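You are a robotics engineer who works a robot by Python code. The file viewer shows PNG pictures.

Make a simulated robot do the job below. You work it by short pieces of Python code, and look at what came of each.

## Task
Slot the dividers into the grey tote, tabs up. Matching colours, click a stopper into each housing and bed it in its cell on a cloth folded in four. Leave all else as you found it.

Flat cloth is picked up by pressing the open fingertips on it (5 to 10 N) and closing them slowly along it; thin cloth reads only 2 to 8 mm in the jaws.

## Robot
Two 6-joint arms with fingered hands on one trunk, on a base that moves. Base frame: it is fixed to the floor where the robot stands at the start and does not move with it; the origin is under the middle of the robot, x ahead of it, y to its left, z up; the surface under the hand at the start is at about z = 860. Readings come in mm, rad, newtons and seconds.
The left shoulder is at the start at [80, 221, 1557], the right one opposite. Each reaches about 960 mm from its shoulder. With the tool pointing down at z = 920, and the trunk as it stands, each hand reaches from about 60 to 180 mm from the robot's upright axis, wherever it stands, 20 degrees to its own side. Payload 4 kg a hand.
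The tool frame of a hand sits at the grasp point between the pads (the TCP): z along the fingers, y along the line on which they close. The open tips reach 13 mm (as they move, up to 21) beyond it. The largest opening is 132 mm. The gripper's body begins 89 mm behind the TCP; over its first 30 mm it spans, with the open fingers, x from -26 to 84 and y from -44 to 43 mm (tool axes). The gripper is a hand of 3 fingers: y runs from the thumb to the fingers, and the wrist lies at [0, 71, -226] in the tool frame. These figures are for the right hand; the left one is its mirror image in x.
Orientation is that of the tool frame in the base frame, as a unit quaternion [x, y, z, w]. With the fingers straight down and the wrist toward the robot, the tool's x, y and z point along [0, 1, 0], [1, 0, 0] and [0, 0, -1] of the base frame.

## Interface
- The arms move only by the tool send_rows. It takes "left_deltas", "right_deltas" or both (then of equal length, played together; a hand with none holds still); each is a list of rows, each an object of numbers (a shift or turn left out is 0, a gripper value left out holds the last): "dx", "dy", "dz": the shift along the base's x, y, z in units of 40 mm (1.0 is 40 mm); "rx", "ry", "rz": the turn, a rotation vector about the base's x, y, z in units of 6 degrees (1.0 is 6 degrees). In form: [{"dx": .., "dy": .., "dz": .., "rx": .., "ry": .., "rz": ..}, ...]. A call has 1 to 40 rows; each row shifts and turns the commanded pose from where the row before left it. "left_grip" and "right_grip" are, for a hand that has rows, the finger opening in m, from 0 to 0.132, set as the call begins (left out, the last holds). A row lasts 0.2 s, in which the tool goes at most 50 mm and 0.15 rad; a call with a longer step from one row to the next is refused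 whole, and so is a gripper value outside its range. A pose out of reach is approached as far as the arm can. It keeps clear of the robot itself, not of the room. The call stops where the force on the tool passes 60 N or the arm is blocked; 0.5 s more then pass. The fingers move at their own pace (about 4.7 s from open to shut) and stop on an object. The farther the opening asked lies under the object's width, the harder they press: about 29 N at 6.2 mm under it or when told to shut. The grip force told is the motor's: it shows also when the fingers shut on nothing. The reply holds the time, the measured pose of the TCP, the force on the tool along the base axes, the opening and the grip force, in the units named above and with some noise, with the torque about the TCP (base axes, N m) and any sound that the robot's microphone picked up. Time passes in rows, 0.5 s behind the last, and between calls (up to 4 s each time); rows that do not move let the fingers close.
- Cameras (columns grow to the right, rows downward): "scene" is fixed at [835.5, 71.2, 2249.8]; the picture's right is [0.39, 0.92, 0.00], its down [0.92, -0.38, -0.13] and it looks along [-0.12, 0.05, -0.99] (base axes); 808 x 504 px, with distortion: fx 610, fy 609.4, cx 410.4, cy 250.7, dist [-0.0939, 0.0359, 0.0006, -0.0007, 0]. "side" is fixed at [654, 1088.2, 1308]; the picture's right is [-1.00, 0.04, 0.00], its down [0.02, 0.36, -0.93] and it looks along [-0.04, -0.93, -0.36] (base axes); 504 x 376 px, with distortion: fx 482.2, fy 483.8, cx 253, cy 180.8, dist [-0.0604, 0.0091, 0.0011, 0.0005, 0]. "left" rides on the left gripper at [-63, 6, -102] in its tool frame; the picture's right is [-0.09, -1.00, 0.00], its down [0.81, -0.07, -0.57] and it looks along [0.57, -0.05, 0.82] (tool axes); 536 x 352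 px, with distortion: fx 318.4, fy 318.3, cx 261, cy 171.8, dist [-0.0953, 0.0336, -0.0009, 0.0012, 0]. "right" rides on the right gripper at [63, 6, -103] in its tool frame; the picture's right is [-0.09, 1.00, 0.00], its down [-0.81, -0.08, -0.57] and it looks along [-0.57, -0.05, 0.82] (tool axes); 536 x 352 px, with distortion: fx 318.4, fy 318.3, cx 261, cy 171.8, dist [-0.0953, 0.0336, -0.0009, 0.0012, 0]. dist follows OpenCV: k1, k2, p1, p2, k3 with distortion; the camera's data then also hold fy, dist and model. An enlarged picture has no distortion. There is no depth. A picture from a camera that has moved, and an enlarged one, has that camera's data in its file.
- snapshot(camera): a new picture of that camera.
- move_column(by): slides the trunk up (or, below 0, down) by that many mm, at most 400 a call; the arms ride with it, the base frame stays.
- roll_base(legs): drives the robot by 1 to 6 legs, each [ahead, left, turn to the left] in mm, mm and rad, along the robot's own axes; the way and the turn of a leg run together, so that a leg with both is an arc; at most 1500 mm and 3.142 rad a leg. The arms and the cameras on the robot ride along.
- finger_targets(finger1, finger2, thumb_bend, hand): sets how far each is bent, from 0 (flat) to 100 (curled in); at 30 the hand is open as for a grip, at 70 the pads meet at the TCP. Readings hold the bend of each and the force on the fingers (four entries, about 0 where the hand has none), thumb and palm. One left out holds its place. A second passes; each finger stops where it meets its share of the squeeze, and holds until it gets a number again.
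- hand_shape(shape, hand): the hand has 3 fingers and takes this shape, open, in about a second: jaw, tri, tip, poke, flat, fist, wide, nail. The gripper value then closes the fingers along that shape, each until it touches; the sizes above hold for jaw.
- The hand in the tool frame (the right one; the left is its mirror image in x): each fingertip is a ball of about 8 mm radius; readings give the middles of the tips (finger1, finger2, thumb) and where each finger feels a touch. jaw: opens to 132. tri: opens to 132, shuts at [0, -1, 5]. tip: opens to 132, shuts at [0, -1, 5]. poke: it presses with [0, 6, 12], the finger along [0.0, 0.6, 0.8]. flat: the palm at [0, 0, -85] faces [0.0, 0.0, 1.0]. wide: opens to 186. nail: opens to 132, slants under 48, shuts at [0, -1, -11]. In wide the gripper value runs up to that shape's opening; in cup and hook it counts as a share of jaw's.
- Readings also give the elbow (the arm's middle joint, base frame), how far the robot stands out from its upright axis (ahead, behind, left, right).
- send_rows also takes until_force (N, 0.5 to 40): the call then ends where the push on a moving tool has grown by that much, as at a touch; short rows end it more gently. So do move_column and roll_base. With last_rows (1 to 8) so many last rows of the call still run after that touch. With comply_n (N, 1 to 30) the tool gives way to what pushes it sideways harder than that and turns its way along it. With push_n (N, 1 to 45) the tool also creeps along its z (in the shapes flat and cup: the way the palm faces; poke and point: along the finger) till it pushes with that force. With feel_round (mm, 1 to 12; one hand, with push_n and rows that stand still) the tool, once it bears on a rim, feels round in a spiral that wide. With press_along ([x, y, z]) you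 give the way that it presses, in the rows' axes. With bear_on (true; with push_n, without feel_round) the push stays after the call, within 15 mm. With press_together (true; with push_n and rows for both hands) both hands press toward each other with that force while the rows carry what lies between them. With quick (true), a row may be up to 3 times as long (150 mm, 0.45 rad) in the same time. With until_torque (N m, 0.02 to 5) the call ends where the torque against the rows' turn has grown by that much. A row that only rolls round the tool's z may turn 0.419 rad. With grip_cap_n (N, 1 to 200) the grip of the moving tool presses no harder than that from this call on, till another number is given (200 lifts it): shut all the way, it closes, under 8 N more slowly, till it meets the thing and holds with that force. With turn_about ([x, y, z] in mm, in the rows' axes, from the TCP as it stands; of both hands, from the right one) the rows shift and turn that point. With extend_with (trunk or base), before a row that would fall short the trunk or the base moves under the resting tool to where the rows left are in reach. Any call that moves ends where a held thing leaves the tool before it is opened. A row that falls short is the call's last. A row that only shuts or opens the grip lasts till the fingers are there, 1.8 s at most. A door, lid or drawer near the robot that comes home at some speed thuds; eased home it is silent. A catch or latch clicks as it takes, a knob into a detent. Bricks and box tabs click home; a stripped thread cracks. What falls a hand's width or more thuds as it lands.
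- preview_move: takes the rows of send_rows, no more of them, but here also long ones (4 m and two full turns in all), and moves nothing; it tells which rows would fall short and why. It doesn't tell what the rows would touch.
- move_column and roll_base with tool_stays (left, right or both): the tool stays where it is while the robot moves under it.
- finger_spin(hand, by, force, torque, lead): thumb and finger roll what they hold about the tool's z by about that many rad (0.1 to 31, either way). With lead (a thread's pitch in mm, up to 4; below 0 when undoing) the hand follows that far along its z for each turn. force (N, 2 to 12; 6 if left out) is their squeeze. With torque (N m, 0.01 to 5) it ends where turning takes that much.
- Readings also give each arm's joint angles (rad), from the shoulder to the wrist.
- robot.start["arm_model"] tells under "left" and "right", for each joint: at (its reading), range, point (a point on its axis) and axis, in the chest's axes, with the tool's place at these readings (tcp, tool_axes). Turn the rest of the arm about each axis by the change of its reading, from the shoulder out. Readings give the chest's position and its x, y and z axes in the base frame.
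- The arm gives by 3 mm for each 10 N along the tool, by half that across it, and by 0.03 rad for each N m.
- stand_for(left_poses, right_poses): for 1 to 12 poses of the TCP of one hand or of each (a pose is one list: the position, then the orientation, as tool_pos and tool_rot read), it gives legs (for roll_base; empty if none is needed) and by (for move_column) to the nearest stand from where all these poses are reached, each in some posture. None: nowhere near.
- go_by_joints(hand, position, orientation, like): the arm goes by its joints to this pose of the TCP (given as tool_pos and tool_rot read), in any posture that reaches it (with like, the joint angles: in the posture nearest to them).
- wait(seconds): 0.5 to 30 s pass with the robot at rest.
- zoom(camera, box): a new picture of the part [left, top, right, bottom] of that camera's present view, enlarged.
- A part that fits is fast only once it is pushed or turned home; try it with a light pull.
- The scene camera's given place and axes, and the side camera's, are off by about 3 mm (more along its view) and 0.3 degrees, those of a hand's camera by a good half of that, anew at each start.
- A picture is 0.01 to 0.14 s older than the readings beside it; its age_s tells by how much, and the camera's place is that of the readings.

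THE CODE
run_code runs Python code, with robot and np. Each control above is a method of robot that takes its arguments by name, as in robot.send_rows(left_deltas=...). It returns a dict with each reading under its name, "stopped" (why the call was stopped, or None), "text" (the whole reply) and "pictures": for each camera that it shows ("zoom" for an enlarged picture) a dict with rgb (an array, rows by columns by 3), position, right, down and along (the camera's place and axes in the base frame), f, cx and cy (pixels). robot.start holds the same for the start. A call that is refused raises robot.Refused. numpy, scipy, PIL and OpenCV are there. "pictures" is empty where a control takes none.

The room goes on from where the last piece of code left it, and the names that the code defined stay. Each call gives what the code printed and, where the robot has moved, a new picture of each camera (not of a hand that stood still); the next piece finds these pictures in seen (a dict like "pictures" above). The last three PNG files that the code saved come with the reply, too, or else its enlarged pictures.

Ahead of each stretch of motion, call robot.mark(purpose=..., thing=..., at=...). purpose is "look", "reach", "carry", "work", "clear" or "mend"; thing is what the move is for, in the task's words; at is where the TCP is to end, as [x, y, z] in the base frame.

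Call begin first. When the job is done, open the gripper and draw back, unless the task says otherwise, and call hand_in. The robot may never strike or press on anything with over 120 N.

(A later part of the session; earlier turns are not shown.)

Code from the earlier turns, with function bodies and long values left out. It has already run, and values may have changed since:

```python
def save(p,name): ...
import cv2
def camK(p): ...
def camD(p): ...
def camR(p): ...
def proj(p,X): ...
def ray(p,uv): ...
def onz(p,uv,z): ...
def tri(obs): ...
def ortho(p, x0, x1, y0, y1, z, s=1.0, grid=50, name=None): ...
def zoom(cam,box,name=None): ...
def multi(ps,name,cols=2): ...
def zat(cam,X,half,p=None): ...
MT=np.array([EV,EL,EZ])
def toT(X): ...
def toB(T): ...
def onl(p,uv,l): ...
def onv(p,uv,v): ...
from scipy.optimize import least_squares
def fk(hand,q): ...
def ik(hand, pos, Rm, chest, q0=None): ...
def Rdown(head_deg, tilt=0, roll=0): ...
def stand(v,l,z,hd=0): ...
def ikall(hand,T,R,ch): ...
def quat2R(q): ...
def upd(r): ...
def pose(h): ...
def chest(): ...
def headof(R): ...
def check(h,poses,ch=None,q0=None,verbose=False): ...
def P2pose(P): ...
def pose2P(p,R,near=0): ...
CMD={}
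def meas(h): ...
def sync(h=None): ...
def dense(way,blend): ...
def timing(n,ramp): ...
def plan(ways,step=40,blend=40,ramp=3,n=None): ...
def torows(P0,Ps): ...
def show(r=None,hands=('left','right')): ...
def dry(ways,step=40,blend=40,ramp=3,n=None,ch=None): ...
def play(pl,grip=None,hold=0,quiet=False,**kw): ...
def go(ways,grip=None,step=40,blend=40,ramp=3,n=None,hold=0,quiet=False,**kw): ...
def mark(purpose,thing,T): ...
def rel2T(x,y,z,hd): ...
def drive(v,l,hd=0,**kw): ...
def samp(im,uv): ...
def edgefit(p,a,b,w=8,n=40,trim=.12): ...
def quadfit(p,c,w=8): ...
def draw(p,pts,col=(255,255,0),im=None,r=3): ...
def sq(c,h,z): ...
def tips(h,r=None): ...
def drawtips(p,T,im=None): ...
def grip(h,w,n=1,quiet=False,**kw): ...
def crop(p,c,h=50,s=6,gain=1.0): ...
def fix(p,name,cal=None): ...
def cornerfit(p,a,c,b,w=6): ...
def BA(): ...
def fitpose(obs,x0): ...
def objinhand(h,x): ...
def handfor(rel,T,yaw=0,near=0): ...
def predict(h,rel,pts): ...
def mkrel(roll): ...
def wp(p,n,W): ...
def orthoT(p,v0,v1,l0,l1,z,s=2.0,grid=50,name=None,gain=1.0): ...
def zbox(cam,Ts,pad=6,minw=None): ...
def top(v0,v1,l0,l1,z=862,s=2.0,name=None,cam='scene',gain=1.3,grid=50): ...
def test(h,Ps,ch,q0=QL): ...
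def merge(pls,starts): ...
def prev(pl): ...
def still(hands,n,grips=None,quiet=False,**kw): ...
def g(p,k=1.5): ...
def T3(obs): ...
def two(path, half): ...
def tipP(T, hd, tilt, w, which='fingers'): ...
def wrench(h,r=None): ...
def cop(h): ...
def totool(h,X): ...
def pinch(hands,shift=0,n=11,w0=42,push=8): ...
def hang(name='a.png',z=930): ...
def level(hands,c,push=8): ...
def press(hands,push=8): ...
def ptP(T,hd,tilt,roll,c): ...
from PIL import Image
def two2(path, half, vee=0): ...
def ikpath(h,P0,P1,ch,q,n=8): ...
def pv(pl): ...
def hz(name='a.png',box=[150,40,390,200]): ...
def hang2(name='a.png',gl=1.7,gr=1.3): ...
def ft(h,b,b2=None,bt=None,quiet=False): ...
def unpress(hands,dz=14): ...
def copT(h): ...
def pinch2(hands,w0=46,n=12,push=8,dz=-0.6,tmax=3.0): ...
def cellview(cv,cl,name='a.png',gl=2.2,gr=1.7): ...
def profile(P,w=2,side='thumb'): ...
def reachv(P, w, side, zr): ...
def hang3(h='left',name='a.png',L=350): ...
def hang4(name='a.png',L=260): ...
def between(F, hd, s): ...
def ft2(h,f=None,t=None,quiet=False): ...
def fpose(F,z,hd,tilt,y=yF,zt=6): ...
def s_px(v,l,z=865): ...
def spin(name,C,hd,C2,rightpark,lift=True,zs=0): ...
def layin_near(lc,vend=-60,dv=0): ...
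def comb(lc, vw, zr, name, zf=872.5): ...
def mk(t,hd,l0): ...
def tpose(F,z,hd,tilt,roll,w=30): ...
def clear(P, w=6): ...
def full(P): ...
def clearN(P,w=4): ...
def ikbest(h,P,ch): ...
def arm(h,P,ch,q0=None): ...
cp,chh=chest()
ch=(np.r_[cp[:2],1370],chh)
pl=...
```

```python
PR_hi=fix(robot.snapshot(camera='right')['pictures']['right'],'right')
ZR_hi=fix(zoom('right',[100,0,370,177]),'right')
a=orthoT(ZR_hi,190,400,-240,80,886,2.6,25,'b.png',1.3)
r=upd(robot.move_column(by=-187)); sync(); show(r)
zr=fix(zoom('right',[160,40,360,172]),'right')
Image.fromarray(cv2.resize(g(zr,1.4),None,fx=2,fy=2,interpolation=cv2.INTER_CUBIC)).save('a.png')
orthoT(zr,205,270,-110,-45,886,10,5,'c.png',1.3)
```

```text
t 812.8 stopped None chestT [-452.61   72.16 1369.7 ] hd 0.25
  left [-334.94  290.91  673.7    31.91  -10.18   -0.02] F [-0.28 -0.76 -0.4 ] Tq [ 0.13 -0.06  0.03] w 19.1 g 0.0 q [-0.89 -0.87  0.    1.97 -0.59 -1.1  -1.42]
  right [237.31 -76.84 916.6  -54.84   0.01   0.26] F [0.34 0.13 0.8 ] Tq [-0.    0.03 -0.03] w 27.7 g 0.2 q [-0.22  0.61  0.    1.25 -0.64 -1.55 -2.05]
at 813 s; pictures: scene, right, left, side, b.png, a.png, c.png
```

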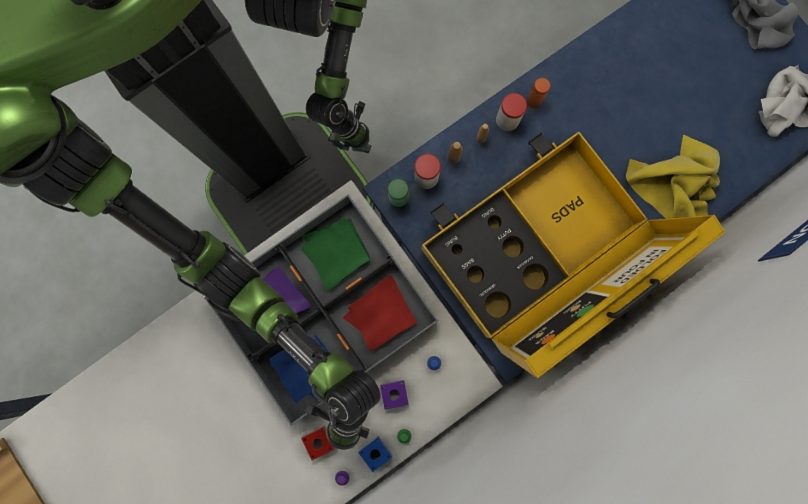

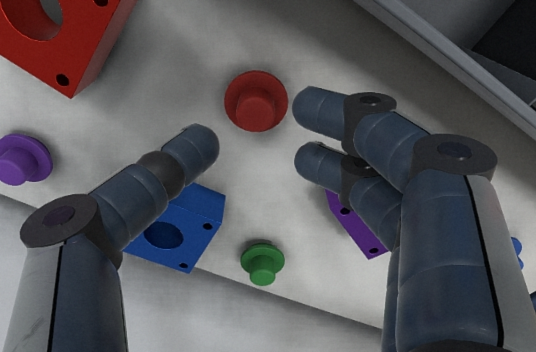

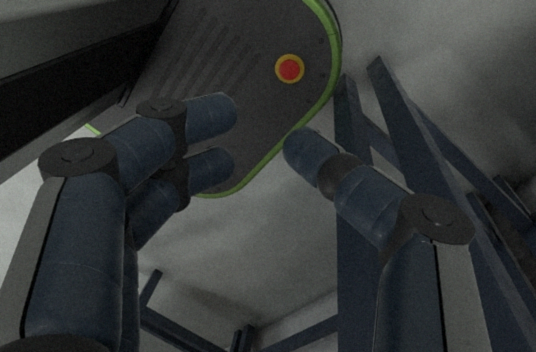

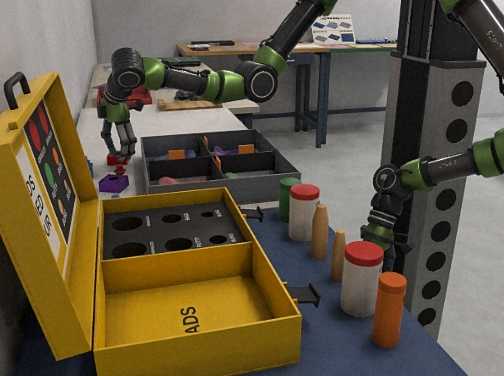

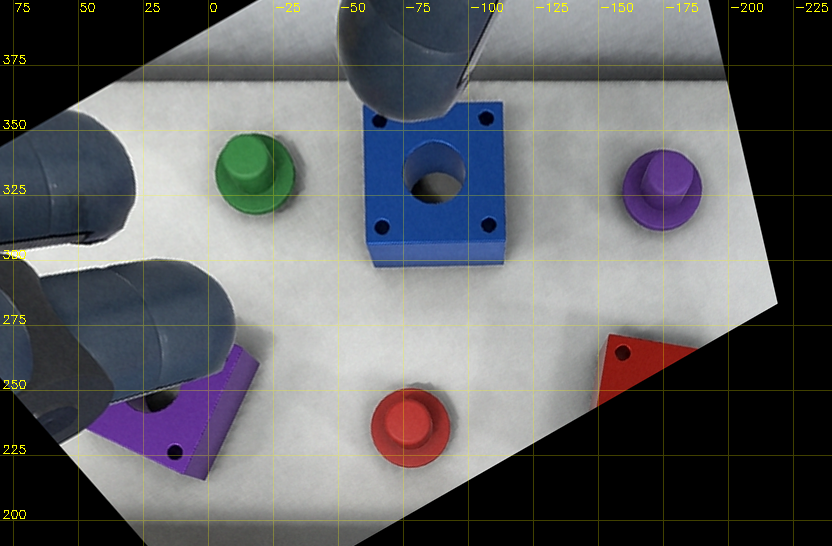

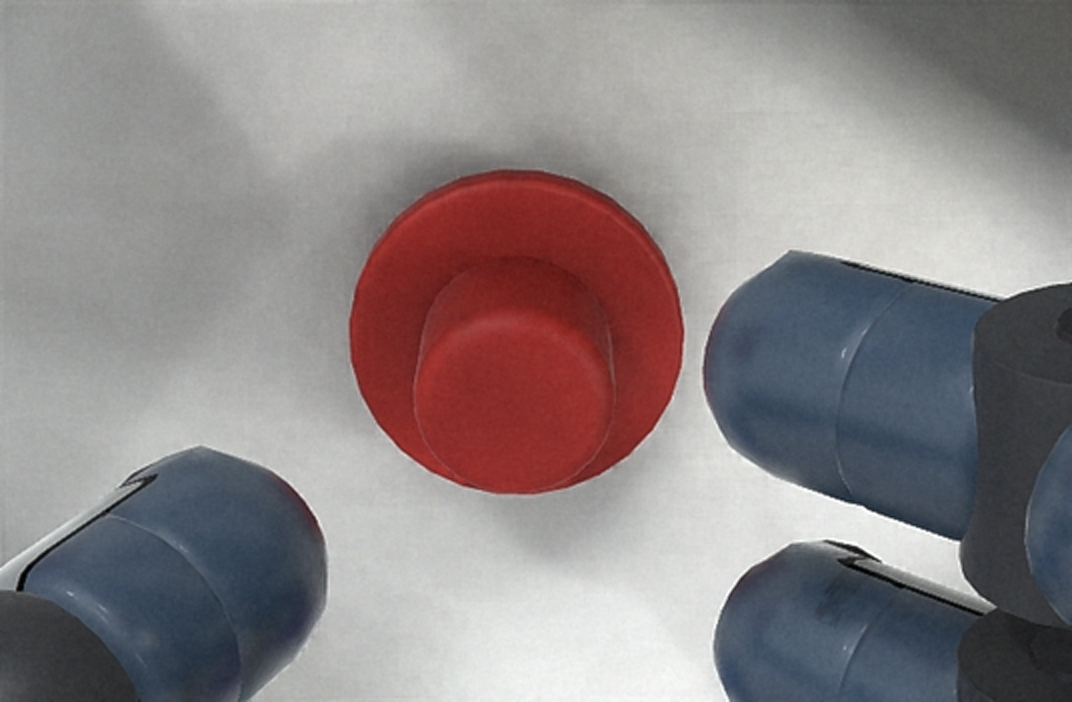

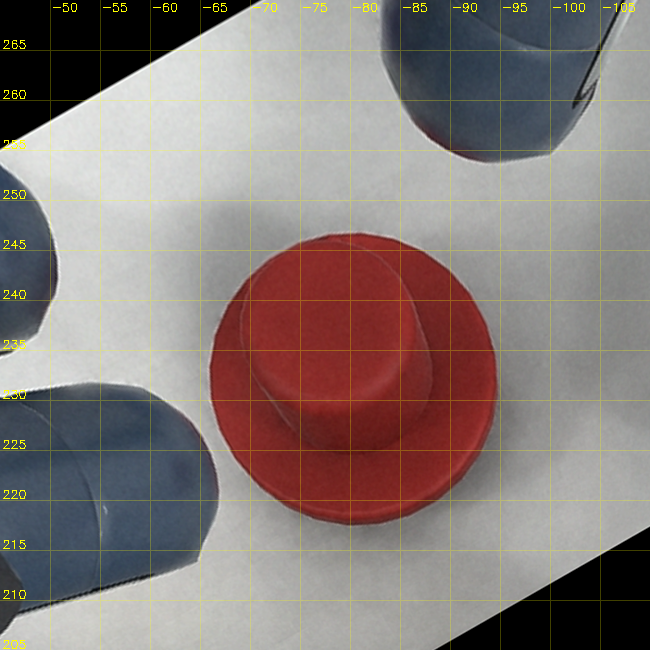

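```python
def ydir(hd): return -np.array([np.cos(np.radians(hd)),np.sin(np.radians(hd))])
def take(axis,hd,z=886,n=5):
    P=np.r_[np.array(axis)-2.0*ydir(hd),z,hd,0,0]
    err=CMD['right']-meas('right'); 
    pl=plan({'right':[np.r_[P[:2],z+12,P[3:]],P]},n=n,blend=6)
    r=play(pl,hold=1,quiet=True); print('at',meas('right'),r['stopped'],np.array(r['right_contact_force'])@MT.T)
    if r['stopped']: return r
    r=grip('right',0,n=3,grip_cap_n=25); return r
r=take((237.5,-77.7),-55)
print(r['right_width'],[k for k in r if 'touch' in k or 'sound' in k])
zr=fix(zoom('right',[160,70,360,202]),'right')
Image.fromarray(cv2.resize(g(zr,1.4),None,fx=2,fy=2,interpolation=cv2.INTER_CUBIC)).save('a.png')
SD=zbox('side',[[a_,-77,b_] for a_ in (200,280) for b_ in (858,910)]); Image.fromarray(cv2.resize(g(SD,1.6),None,fx=2,fy=2,interpolation=cv2.INTER_CUBIC)).save('b.png')
print(r['text'][:1500])
```

```text
at [239.13 -79.12 885.6  -54.94  -0.21  -0.09] None [-0.21 -0.46 -0.2 ]
t 816.0 stopped None chestT [-452.39   72.21 1369.6 ] hd 0.25
  right [239.01 -79.19 885.4  -54.94  -0.06  -0.15] F [ 0.07 -0.12 -0.1 ] Tq [ 0.01 -0.02 -0.03] w 10.5 g 17.5 q [-0.21  0.59  0.    1.18 -0.64 -1.48 -2.  ]
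  > right joints allow a turn about the tool's z of: [1.396, -0.873]
  tips [[11.8, 8.9, 3.7], [-11.8, 13.0, 5.3], [-0.2, -12.5, 3.2]] ff [6.0, 9.5, 0.0, 0.1, 13.5, 0.0]
10.5 ['right_touch']
t: 816.0
left_tool_pos: [316.9, 110.8, 673.0]
left_tool_rot: [0.921, -0.379, -0.034, 0.083]
left_contact_force: [-0.2, -0.1, -0.5]
left_mean force: [-0.36, -0.14, -0.56]
left_ft_torque: [0.04, -0.06, 0.01]
left_width: 19.1
left_grip_force: 0.0
left_shape: jaw
left_bend: [65.0, 65.0, 64.0]
left_finger forces: [0.0, 0.0, 0.1, 0.1, 0.0, 0.0]
left_fingertips: [[-12.0, 16.6, 4.9], [11.7, 17.0, 6.0], [0.6, -17.8, 3.7]]
left_joint angles: [-0.915, -0.873, 0.0, 1.963, -0.586, -1.108, -1.4]
left_elbow: [72.0, 269.0, 1100.0]
right_tool_pos: [960.3, -117.3, 885.4]
right_tool_rot: [-0.409, 0.912, 0.001, 0.001]
right_contact_force: [0.1, -0.1, -0.1]
right_mean force: [-0.08, -0.36, 0.16]
right_ft_torque: [0.02, -0.02, -0.03]
right_width: 10.5
right_grip_force: 17.5
right_shape: jaw
right_bend: [70.0, 67.0, 66.0]
right_finger forces: [6.0, 9.5, 0.0, 0.1, 13.5, 0.0]
right_fingertips: [[11.8, 8.9, 3.7], [-11.8, 13.0, 5.3], [-0.2, -12.5, 3.2]]
right_touch: [[7.1, 6.1, 5.0], [-8.5, 9.6, 5.9], [-1.8, -12.0, 10.8]]
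right_joint angles: [-0.213, 0.593, 0.0, 1.18, -0.635, -1.482, -2.002]
right_elbow: [597.0, -221.0, 1080.0]
right joints allow a turn about the tool's z of: [1.396, -0.873]
trunk travel left (down, up): [-622.0, 218.0]
robot x, y, heading: [252.7, -129.3, 0.235]
stands out: [740.0, 290.0, 510.0, 300.0]
chest position: [252.6, -128.4, 1369.6]
chest axes: [[0.9724, 0.2334, -0.0016], [-0.2334, 0.9724, -0.0008], [0.0014, 0.0012, 1.0]]
at 816 s; pictures: scene, right, side, a.png, b.png
```

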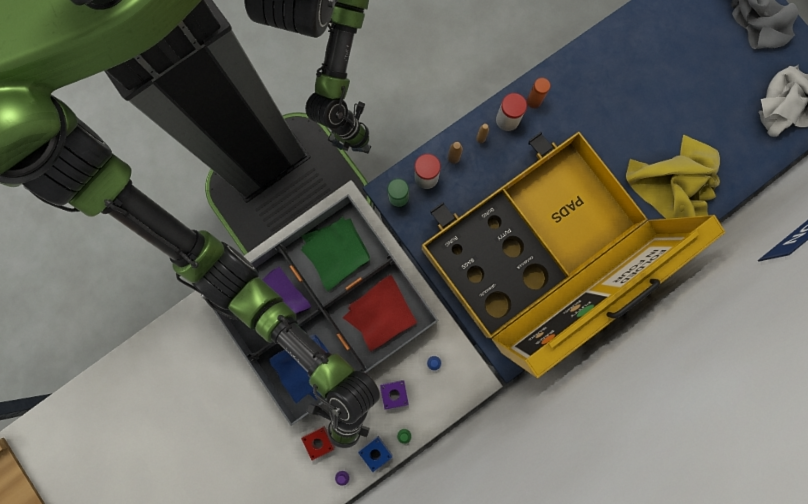

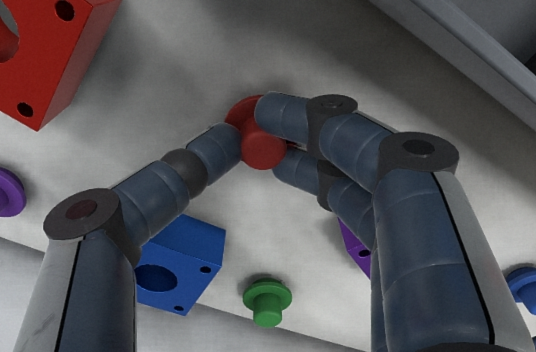

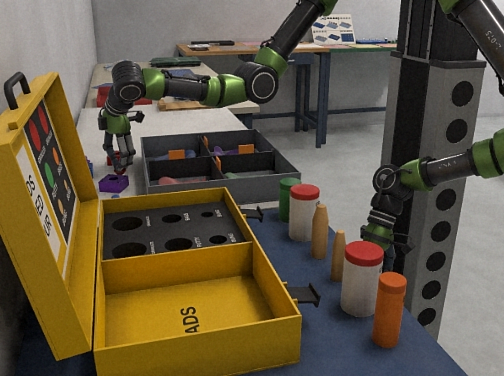

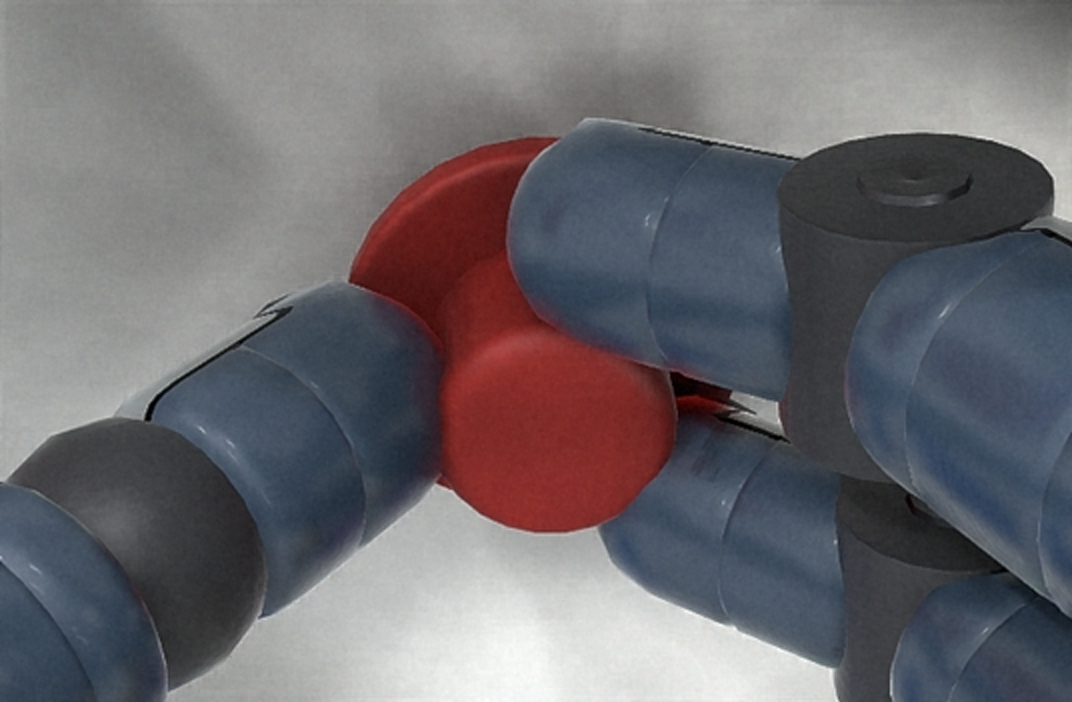

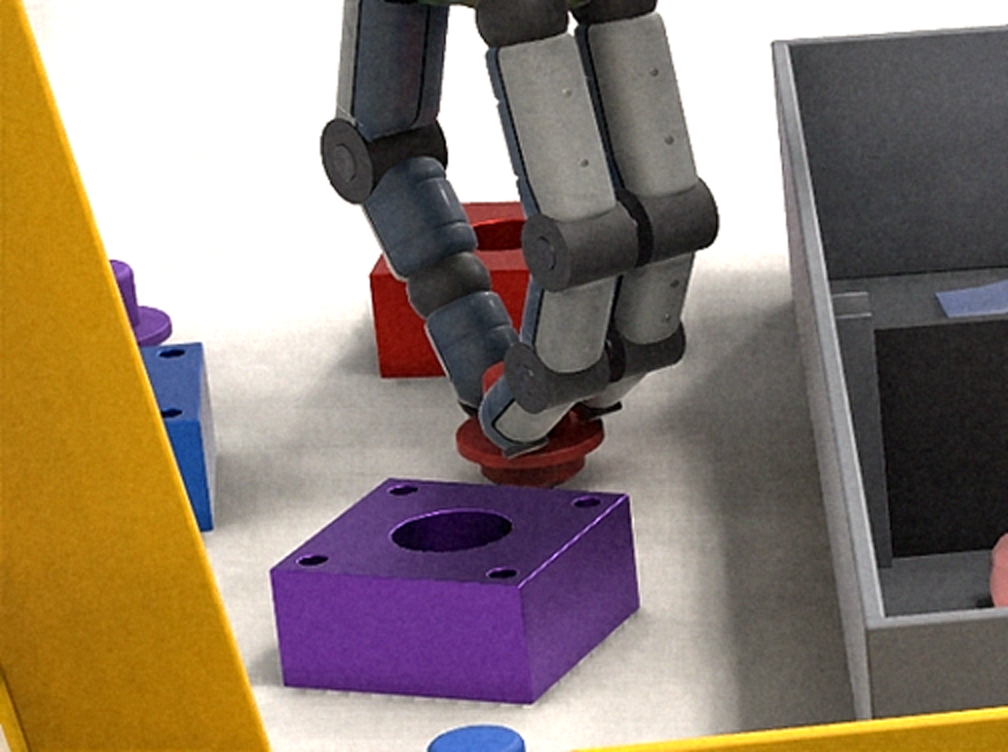

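```python
hd=-55
Hc=np.array([240.5,-177.3])
P=np.r_[Hc-2.0*ydir(hd),926,hd,0,0]
mark('carry','red stopper',np.r_[P[:2],903])
C0=CMD['right'].copy()
pl=plan({'right':[C0+[0,0,30,0,0,0],np.r_[(C0[:2]+P[:2])/2,938,hd,0,0],P+[0,0,8,0,0,0],P]},step=18,blend=16)
print(pv(pl)[0])
r=play(pl,hold=1); print(r['right_fingertips'],r['right_touch'])
zr=fix(zoom('right',[150,10,380,190]),'right')
Image.fromarray(cv2.resize(g(zr,1.5),None,fx=2,fy=2,interpolation=cv2.INTER_CUBIC)).save('a.png')
orthoT(zr,200,280,-217,-137,886.5,10,5,'c.png',1.6)
SD=zbox('side',[[a_,-177,b_] for a_ in (200,280) for b_ in (860,930)]); Image.fromarray(cv2.resize(g(SD,1.6),None,fx=2,fy=2,interpolation=cv2.INTER_CUBIC)).save('b.png')
```

```text
True
t 818.6 stopped None chestT [-452.46   71.92 1369.6 ] hd 0.25
  right [ 241.9  -178.19  925.7   -55.35   -0.16   -0.2 ] F [-0.48 -0.71 -0.4 ] Tq [ 0.1  -0.1  -0.01] w 10.9 g 17.6 q [-0.04  0.58  0.    1.32 -0.57 -1.5  -2.2 ]
  > right joints allow a turn about the tool's z of: [1.047, -0.698]
[[11.8, 8.9, 3.7], [-12.2, 11.7, 3.6], [-0.2, -12.5, 3.2]] [[6.8, 6.2, 6.4], [-7.4, 9.3, 7.5], [-2.0, -12.0, 9.1]]
at 819 s; pictures: scene, right, side, a.png, c.png, b.png
```

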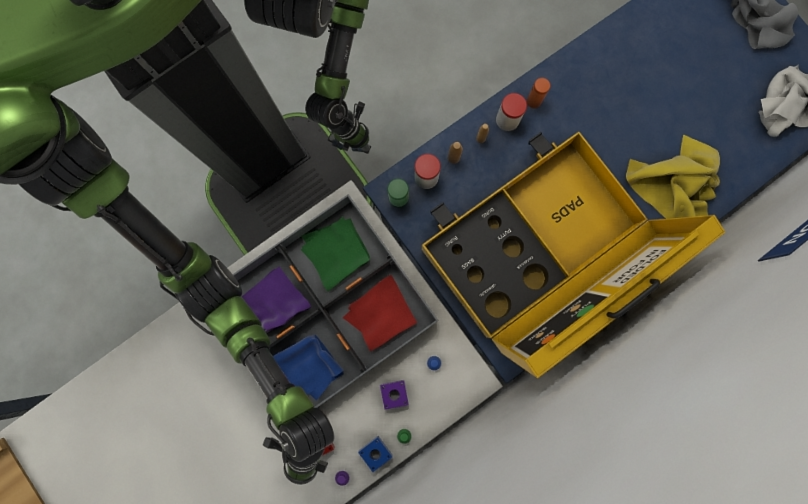

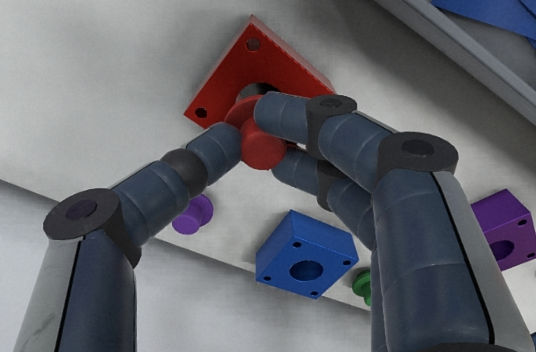

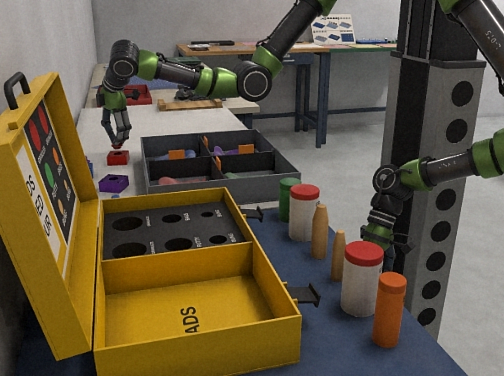

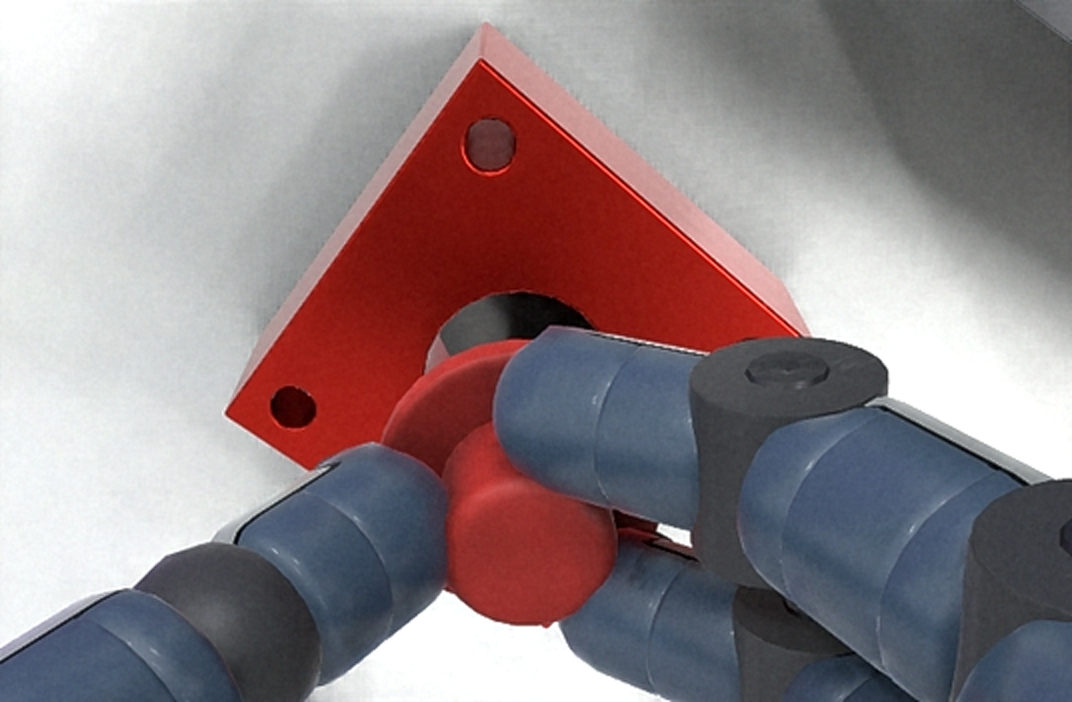

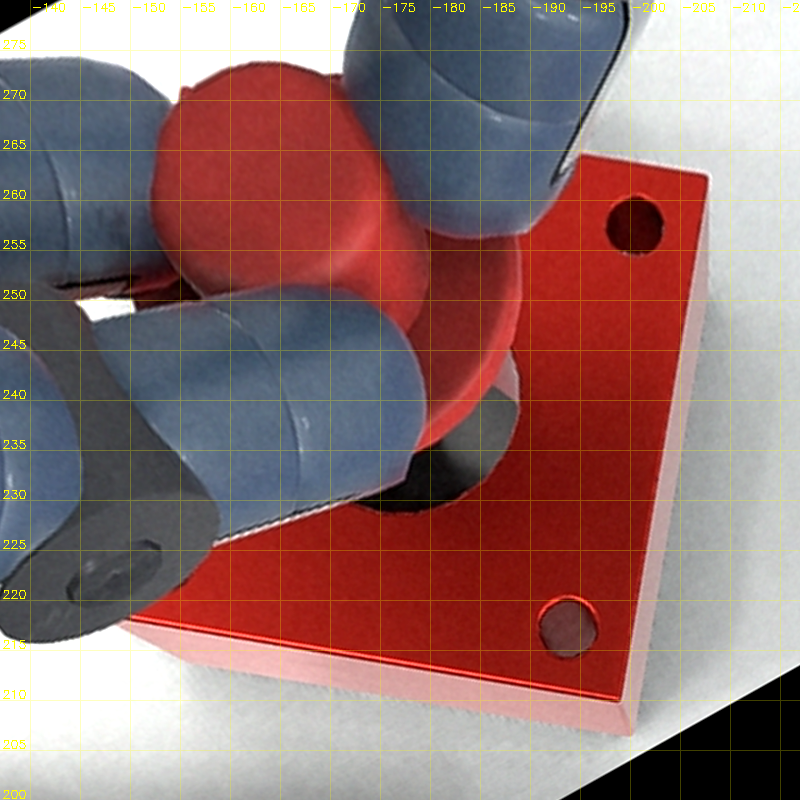

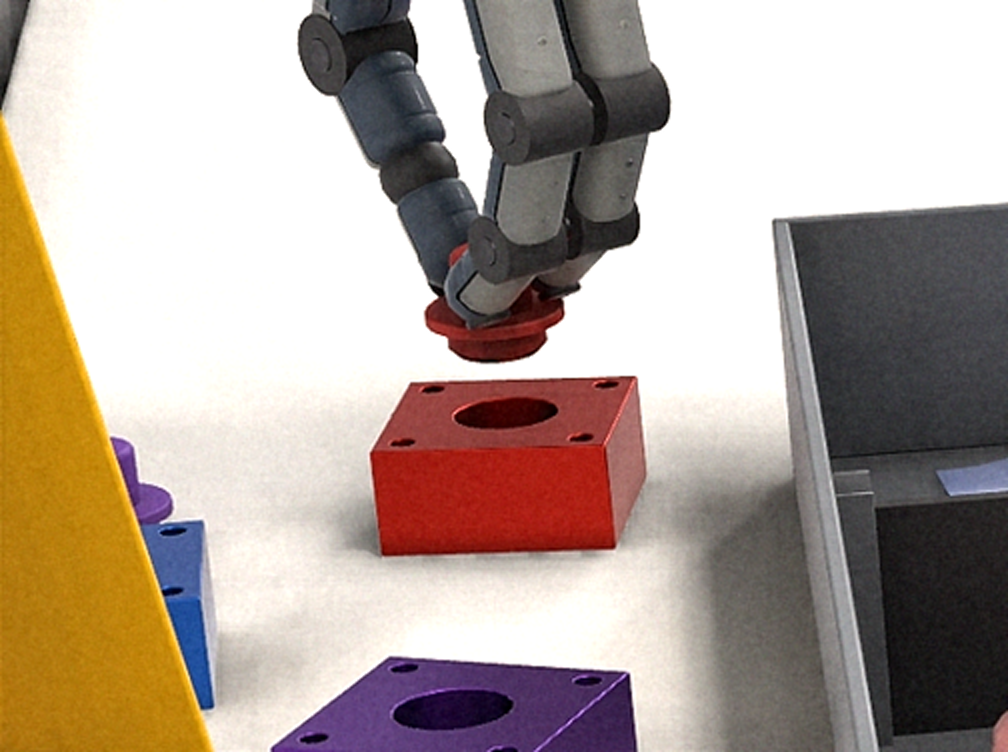

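```python
def circ(p,c,z,R,s=12,half=22,gain=1.6):
    im=orthoT(p,c[0]-half,c[0]+half,c[1]-half,c[1]+half,z,s,0,None,gain).copy()
    n=int(half*s)
    for r_ in np.atleast_1d(R): cv2.circle(im,(n,n),int(round(r_*s)),(0,255,255),1,cv2.LINE_AA)
    for k in range(-half,half+1,2): cv2.line(im,(n+k*s,n-4),(n+k*s,n+4),(255,255,0),1); cv2.line(im,(n-4,n+k*s),(n+4,n+k*s),(255,255,0),1)
    return im
def fitedge(p,c,z,R,a0,a1,span=2.5,chan=None,freeR=False):
    # radial edge search on the plane z, then a circle fit; angles in deg, 0=+v, 90=+l
    im=np.asarray(p['rgb']).astype(np.float32); A=np.radians(np.arange(a0,a1,3.)); rr=np.arange(R-span,R+span,0.1); pts=[]
    for a in A:
        T=np.c_[c[0]+rr*np.cos(a),c[1]+rr*np.sin(a),np.full(len(rr),z)]
        uv=proj(p,toB(T)).astype(np.float32); v=cv2.remap(im,uv[:,0][None],uv[:,1][None],cv2.INTER_LINEAR)[0]
        v=cv2.GaussianBlur(v[None],(7,1),1.2)[0]; gd=np.linalg.norm(np.gradient(v,axis=0),axis=1); k=np.argmax(gd[2:-2])+2; pts.append(T[k,:2])
    pts=np.array(pts)
    f=(lambda x:np.linalg.norm(pts-x[:2],axis=1)-x[2]) if freeR else (lambda x:np.linalg.norm(pts-x[:2],axis=1)-R)
    s=least_squares(f,np.r_[c,R] if freeR else np.array(c,float),loss='soft_l1',f_scale=0.15)
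    return np.round(s.x,2),round(float(np.median(np.abs(s.fun))),2)
M=meas('right'); ax=M[:2]+1.5*ydir(M[3]); print(M,ax)
print('hole',fitedge(zr,(240.8,-177),886.5,12,165,280,freeR=True),fitedge(zr,(240.8,-177),886.5,12,165,280))
print('knob',fitedge(zr,ax,M[2]-0.5,8.8,-15,150,freeR=True))
print('flange',fitedge(zr,ax,M[2]-15.5,15.8,205,270,freeR=False))
multi([circ(zr,ax,M[2]-0.5,8.8),circ(zr,ax,M[2]-13.7,[8.8,15.5])],'a.png')
```

```text
[ 241.9  -178.19  925.7   -55.35   -0.16   -0.2 ] [ 241.05 -176.95]
hole (array([ 240.16, -177.92,   11.06]), 0.1) (array([ 240.83, -177.11]), 0.1)
knob (array([ 240.98, -176.23,    9.23]), 0.12)
flange (array([ 240.95, -176.55]), 0.05)
at 819 s; pictures: a.png
```

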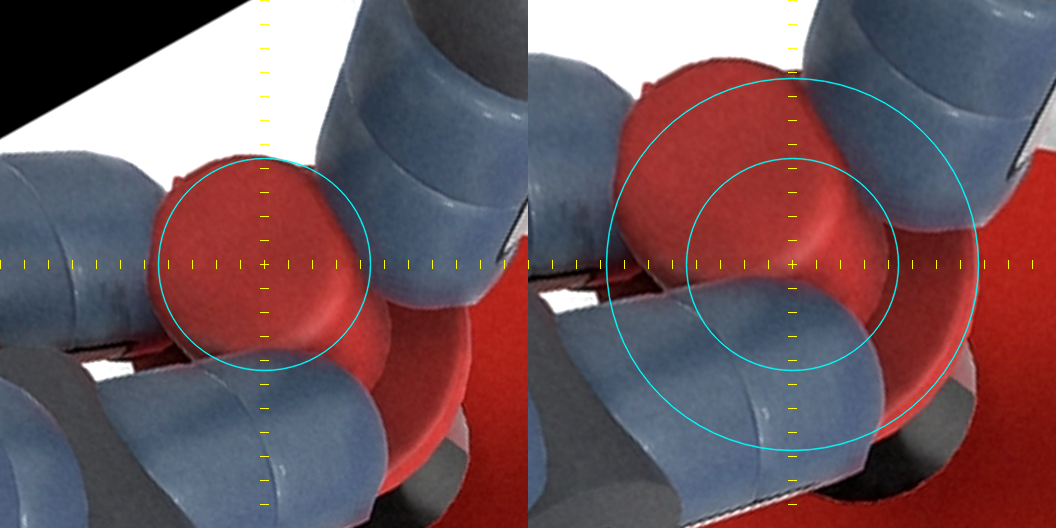

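```python
C0=CMD['right'].copy(); P=C0+[-0.4,-0.7,0,0,0,0]; P[2]=913.3
mark('work','red stopper',np.r_[P[:2],903])
pl=plan({'right':[P]},n=4)
r=play(pl,quiet=True); print(meas('right'),np.array(r['right_contact_force'])@MT.T,r['stopped'])
r=upd(robot.send_rows(right_deltas=[dict(dx=0.)]*6,push_n=25,feel_round=3)); sync('right')
show(r,['right']); print(r['text'][:400]); print(r['right_fingertips'],r['right_finger forces'])
print([l for l in r['text'].split('\n') if 'sound' in l.lower() or 'click' in l.lower() or 'heard' in l.lower()])
SD=zbox('side',[[a_,-177,b_] for a_ in (200,280) for b_ in (860,930)]); Image.fromarray(cv2.resize(g(SD,1.6),None,fx=2,fy=2,interpolation=cv2.INTER_CUBIC)).save('b.png')
```

```text
[ 241.77 -179.6   912.9   -55.35   -0.21   -0.09] [-0.07 -0.29  0.5 ] None
t 837.2 stopped None chestT [-453.8    72.34 1369.7 ] hd 0.25
  right [ 241.36 -177.85  903.5   -55.35   -0.16   -0.2 ] F [-2.55  0.09  6.1 ] Tq [ 0.03 -0.15  0.  ] w 11.3 g 24.5 q [-0.04  0.57  0.    1.27 -0.58 -1.45 -2.17]
  > right joints allow a turn about the tool's z of: [1.396, -0.698]
  > the right tool went since the first touch: [-0.5, 1.2, 0.2]
t: 837.2
left_tool_pos: [316.2, 110.6, 673.0]
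left_tool_rot: [0.921, -0.379, -0.033, 0.083]
left_contact_force: [0.0, 0.4, 0.2]
left_mean force: [-0.24, 0.02, -0.4]
left_ft_torque: [-0.05, -0.02, 0.01]
left_width: 19.1
left_grip_force: 0.0
left_shape: jaw
left_bend: [65.0, 65.0, 64.0]
left_finger forces: [0.1, 0.0, 0.0, 0.1, 0.1, 0.0]
left_fingertips: [[-12.0, 16.6, 4.9], [11.7, 17.0, 6.0], [0.6, 
[[11.8, 8.9, 3.7], [-12.2, 11.7, 3.6], [0.4, -12.4, 2.7]] [11.0, 20.4, 0.0, 0.0, 25.5, 0.0]
[]
at 837 s; pictures: scene, right, side, b.png
```

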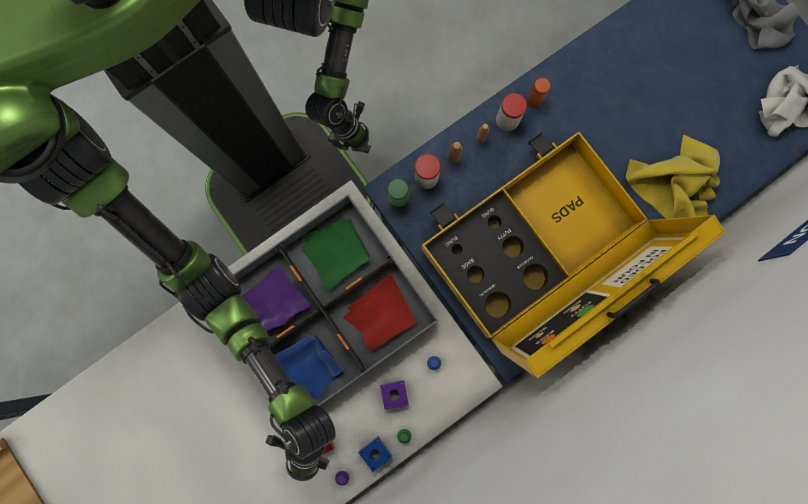

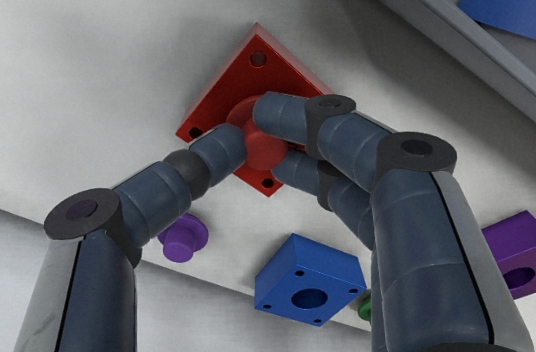

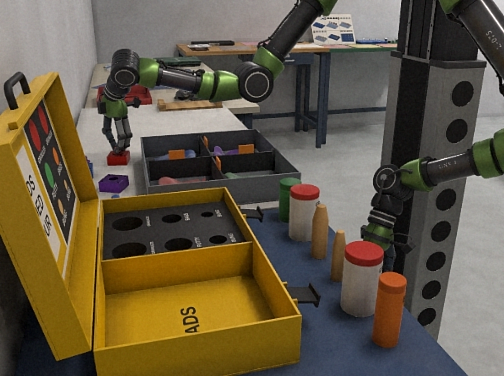

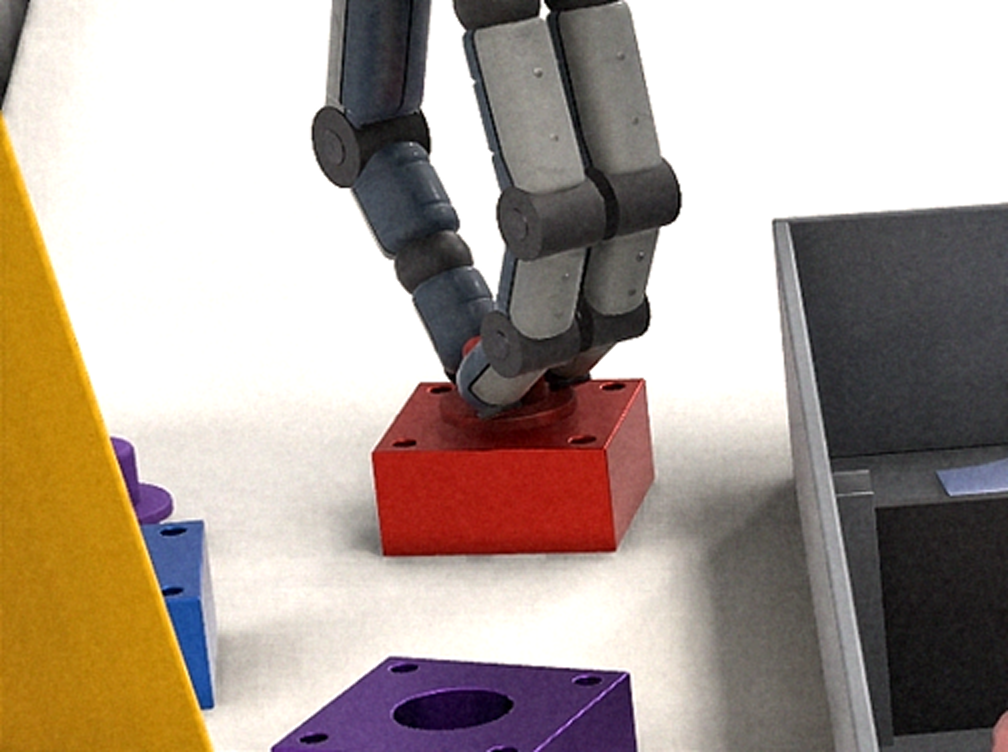

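```python
def extra(r):
    return [l for l in r['text'].split('\n') if not l.startswith(('left_','right_','t:','left joints','right joints','trunk travel','robot x','stands out','chest'))]
print(extra(r))
r=upd(robot.send_rows(right_deltas=[dict(dx=0.)]*6,push_n=25)); sync('right')
show(r,['right']); print(extra(r)); print(r['right_fingertips'],r['right_finger forces'])
SD=zbox('side',[[a_,-177,b_] for a_ in (215,265) for b_ in (875,910)]); Image.fromarray(cv2.resize(g(SD,1.8),None,fx=2,fy=2,interpolation=cv2.INTER_CUBIC)).save('b.png')
zr=fix(zoom('right',[190,60,330,190]),'right')
Image.fromarray(cv2.resize(g(zr,2),None,fx=2,fy=2,interpolation=cv2.INTER_CUBIC)).save('a.png')
```

```text
['the right tool went since the first touch: [-0.5, 1.2, 0.2]']
t 838.6 stopped None chestT [-457.21   73.14 1369.8 ] hd 0.24
  right [ 240.9  -178.05  902.1   -55.35   -0.13   -0.56] F [-6.6  -0.09 23.5 ] Tq [0.2  0.02 0.02] w 12.5 g 24.5 q [-0.04  0.57  0.    1.26 -0.57 -1.43 -2.16]
  > right joints allow a turn about the tool's z of: [1.571, -0.698]
  > heard: snap
['heard: snap']
[[11.8, 8.9, 3.7], [-12.2, 11.7, 3.6], [0.1, -11.6, 2.1]] [15.9, 25.5, 0.1, 0.0, 34.3, 0.1]
at 839 s; pictures: scene, side, b.png, a.png
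```

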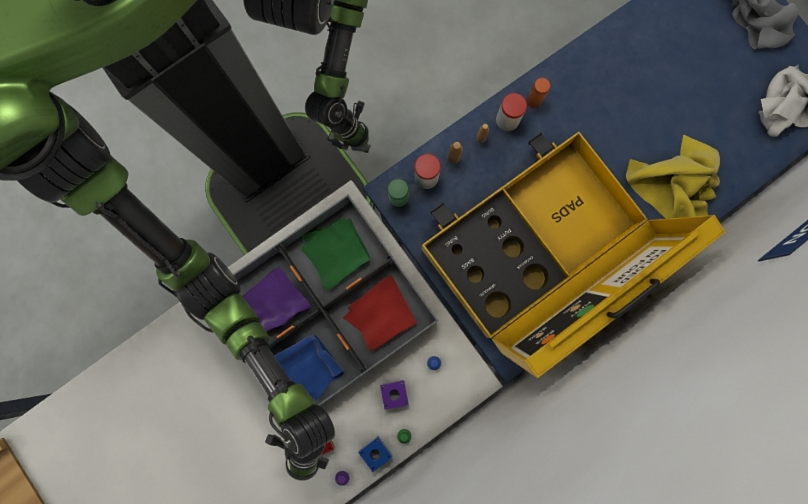

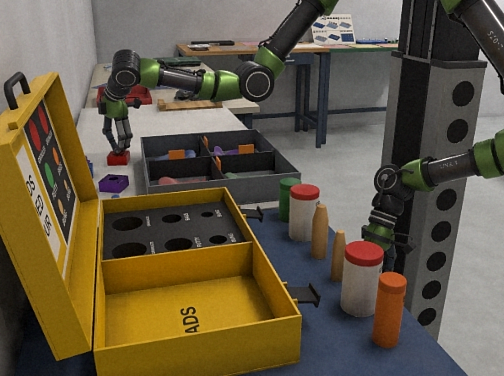

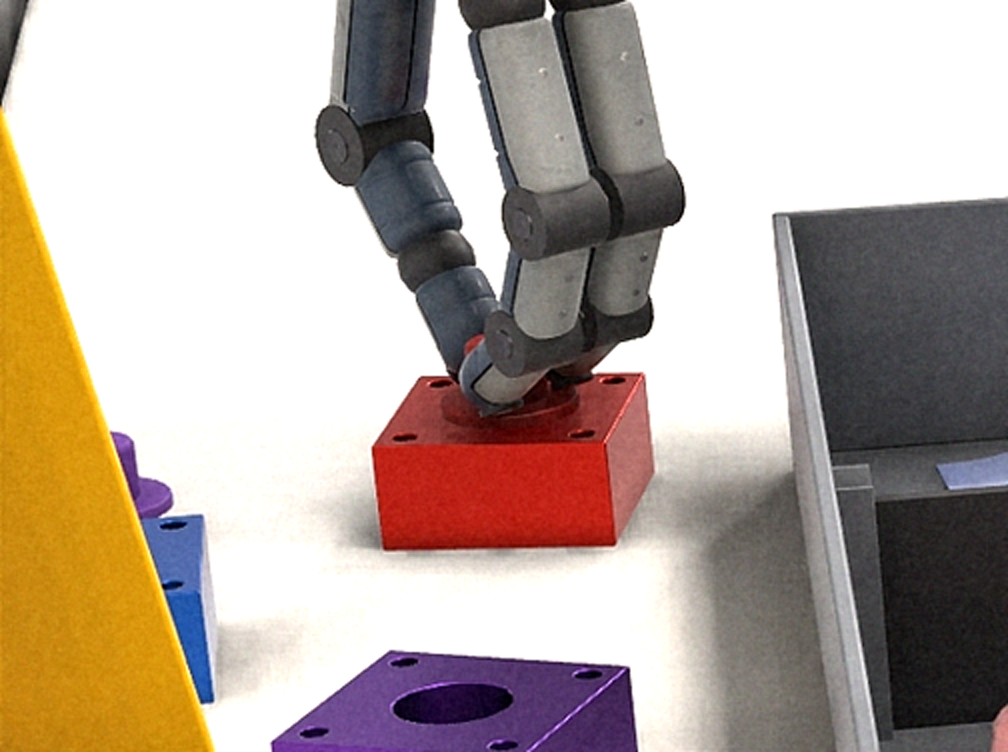

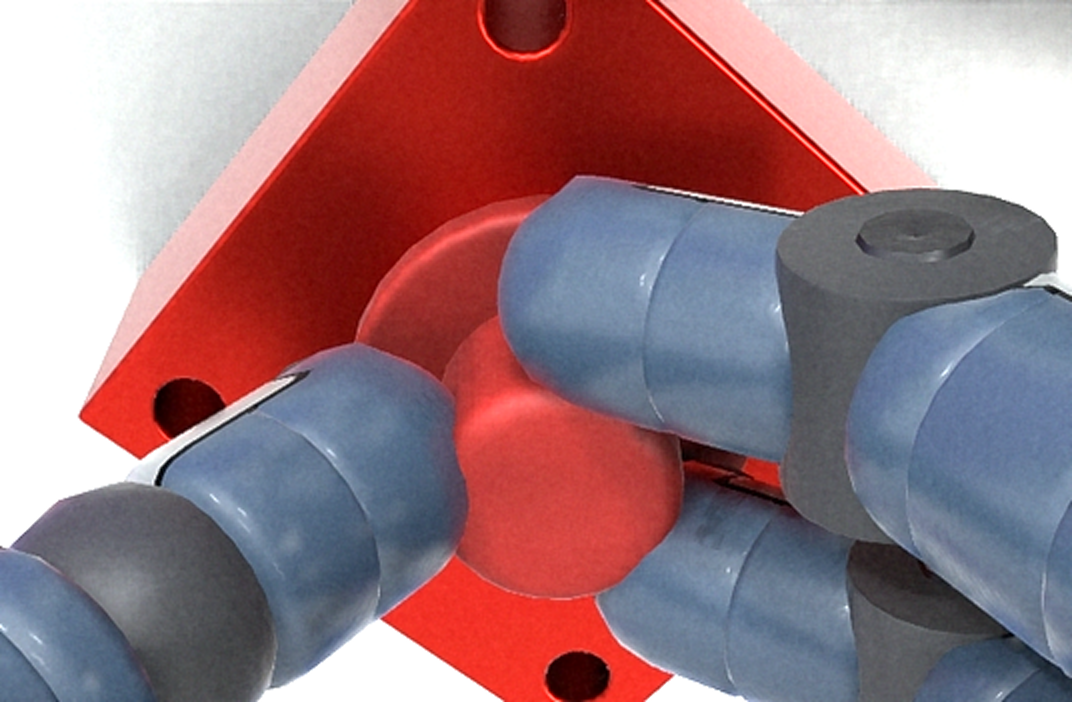

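```python
mark('carry','red housing',[85,101,911])
sync('right'); C0=CMD['right'].copy()
pl=plan({'right':[C0+[0,0,45,0,0,0]]},n=7)
r=play(pl,hold=2); print(extra(r),r['right_mean force'],r['right_fingertips'],r['right_finger forces'])
SD=zbox('side',[[a_,-177,b_] for a_ in (200,280) for b_ in (870,960)]); Image.fromarray(cv2.resize(g(SD,1.8),None,fx=2,fy=2,interpolation=cv2.INTER_CUBIC)).save('b.png')
top(10,175,5,195,870,3.5,'a.png',gain=1.5,grid=25)
```

```text
t 840.5 stopped None chestT [-452.29   71.78 1369.6 ] hd 0.25
  right [ 241.74 -178.87  933.7   -55.35   -0.16   -0.2 ] F [ 0.83 -0.4  -1.8 ] Tq [ 0.03  0.1  -0.06] w 11.7 g 25.5 q [-0.04  0.59  0.    1.33 -0.57 -1.51 -2.21]
  > right joints allow a turn about the tool's z of: [1.047, -0.698]
[] [0.31, -0.19, -1.68] [[11.8, 8.9, 3.7], [-12.2, 11.7, 3.6], [0.1, -11.6, 2.1]] [9.9, 17.0, 0.0, 0.0, 23.6, 0.0]
at 841 s; pictures: scene, right, side, b.png, a.png
```

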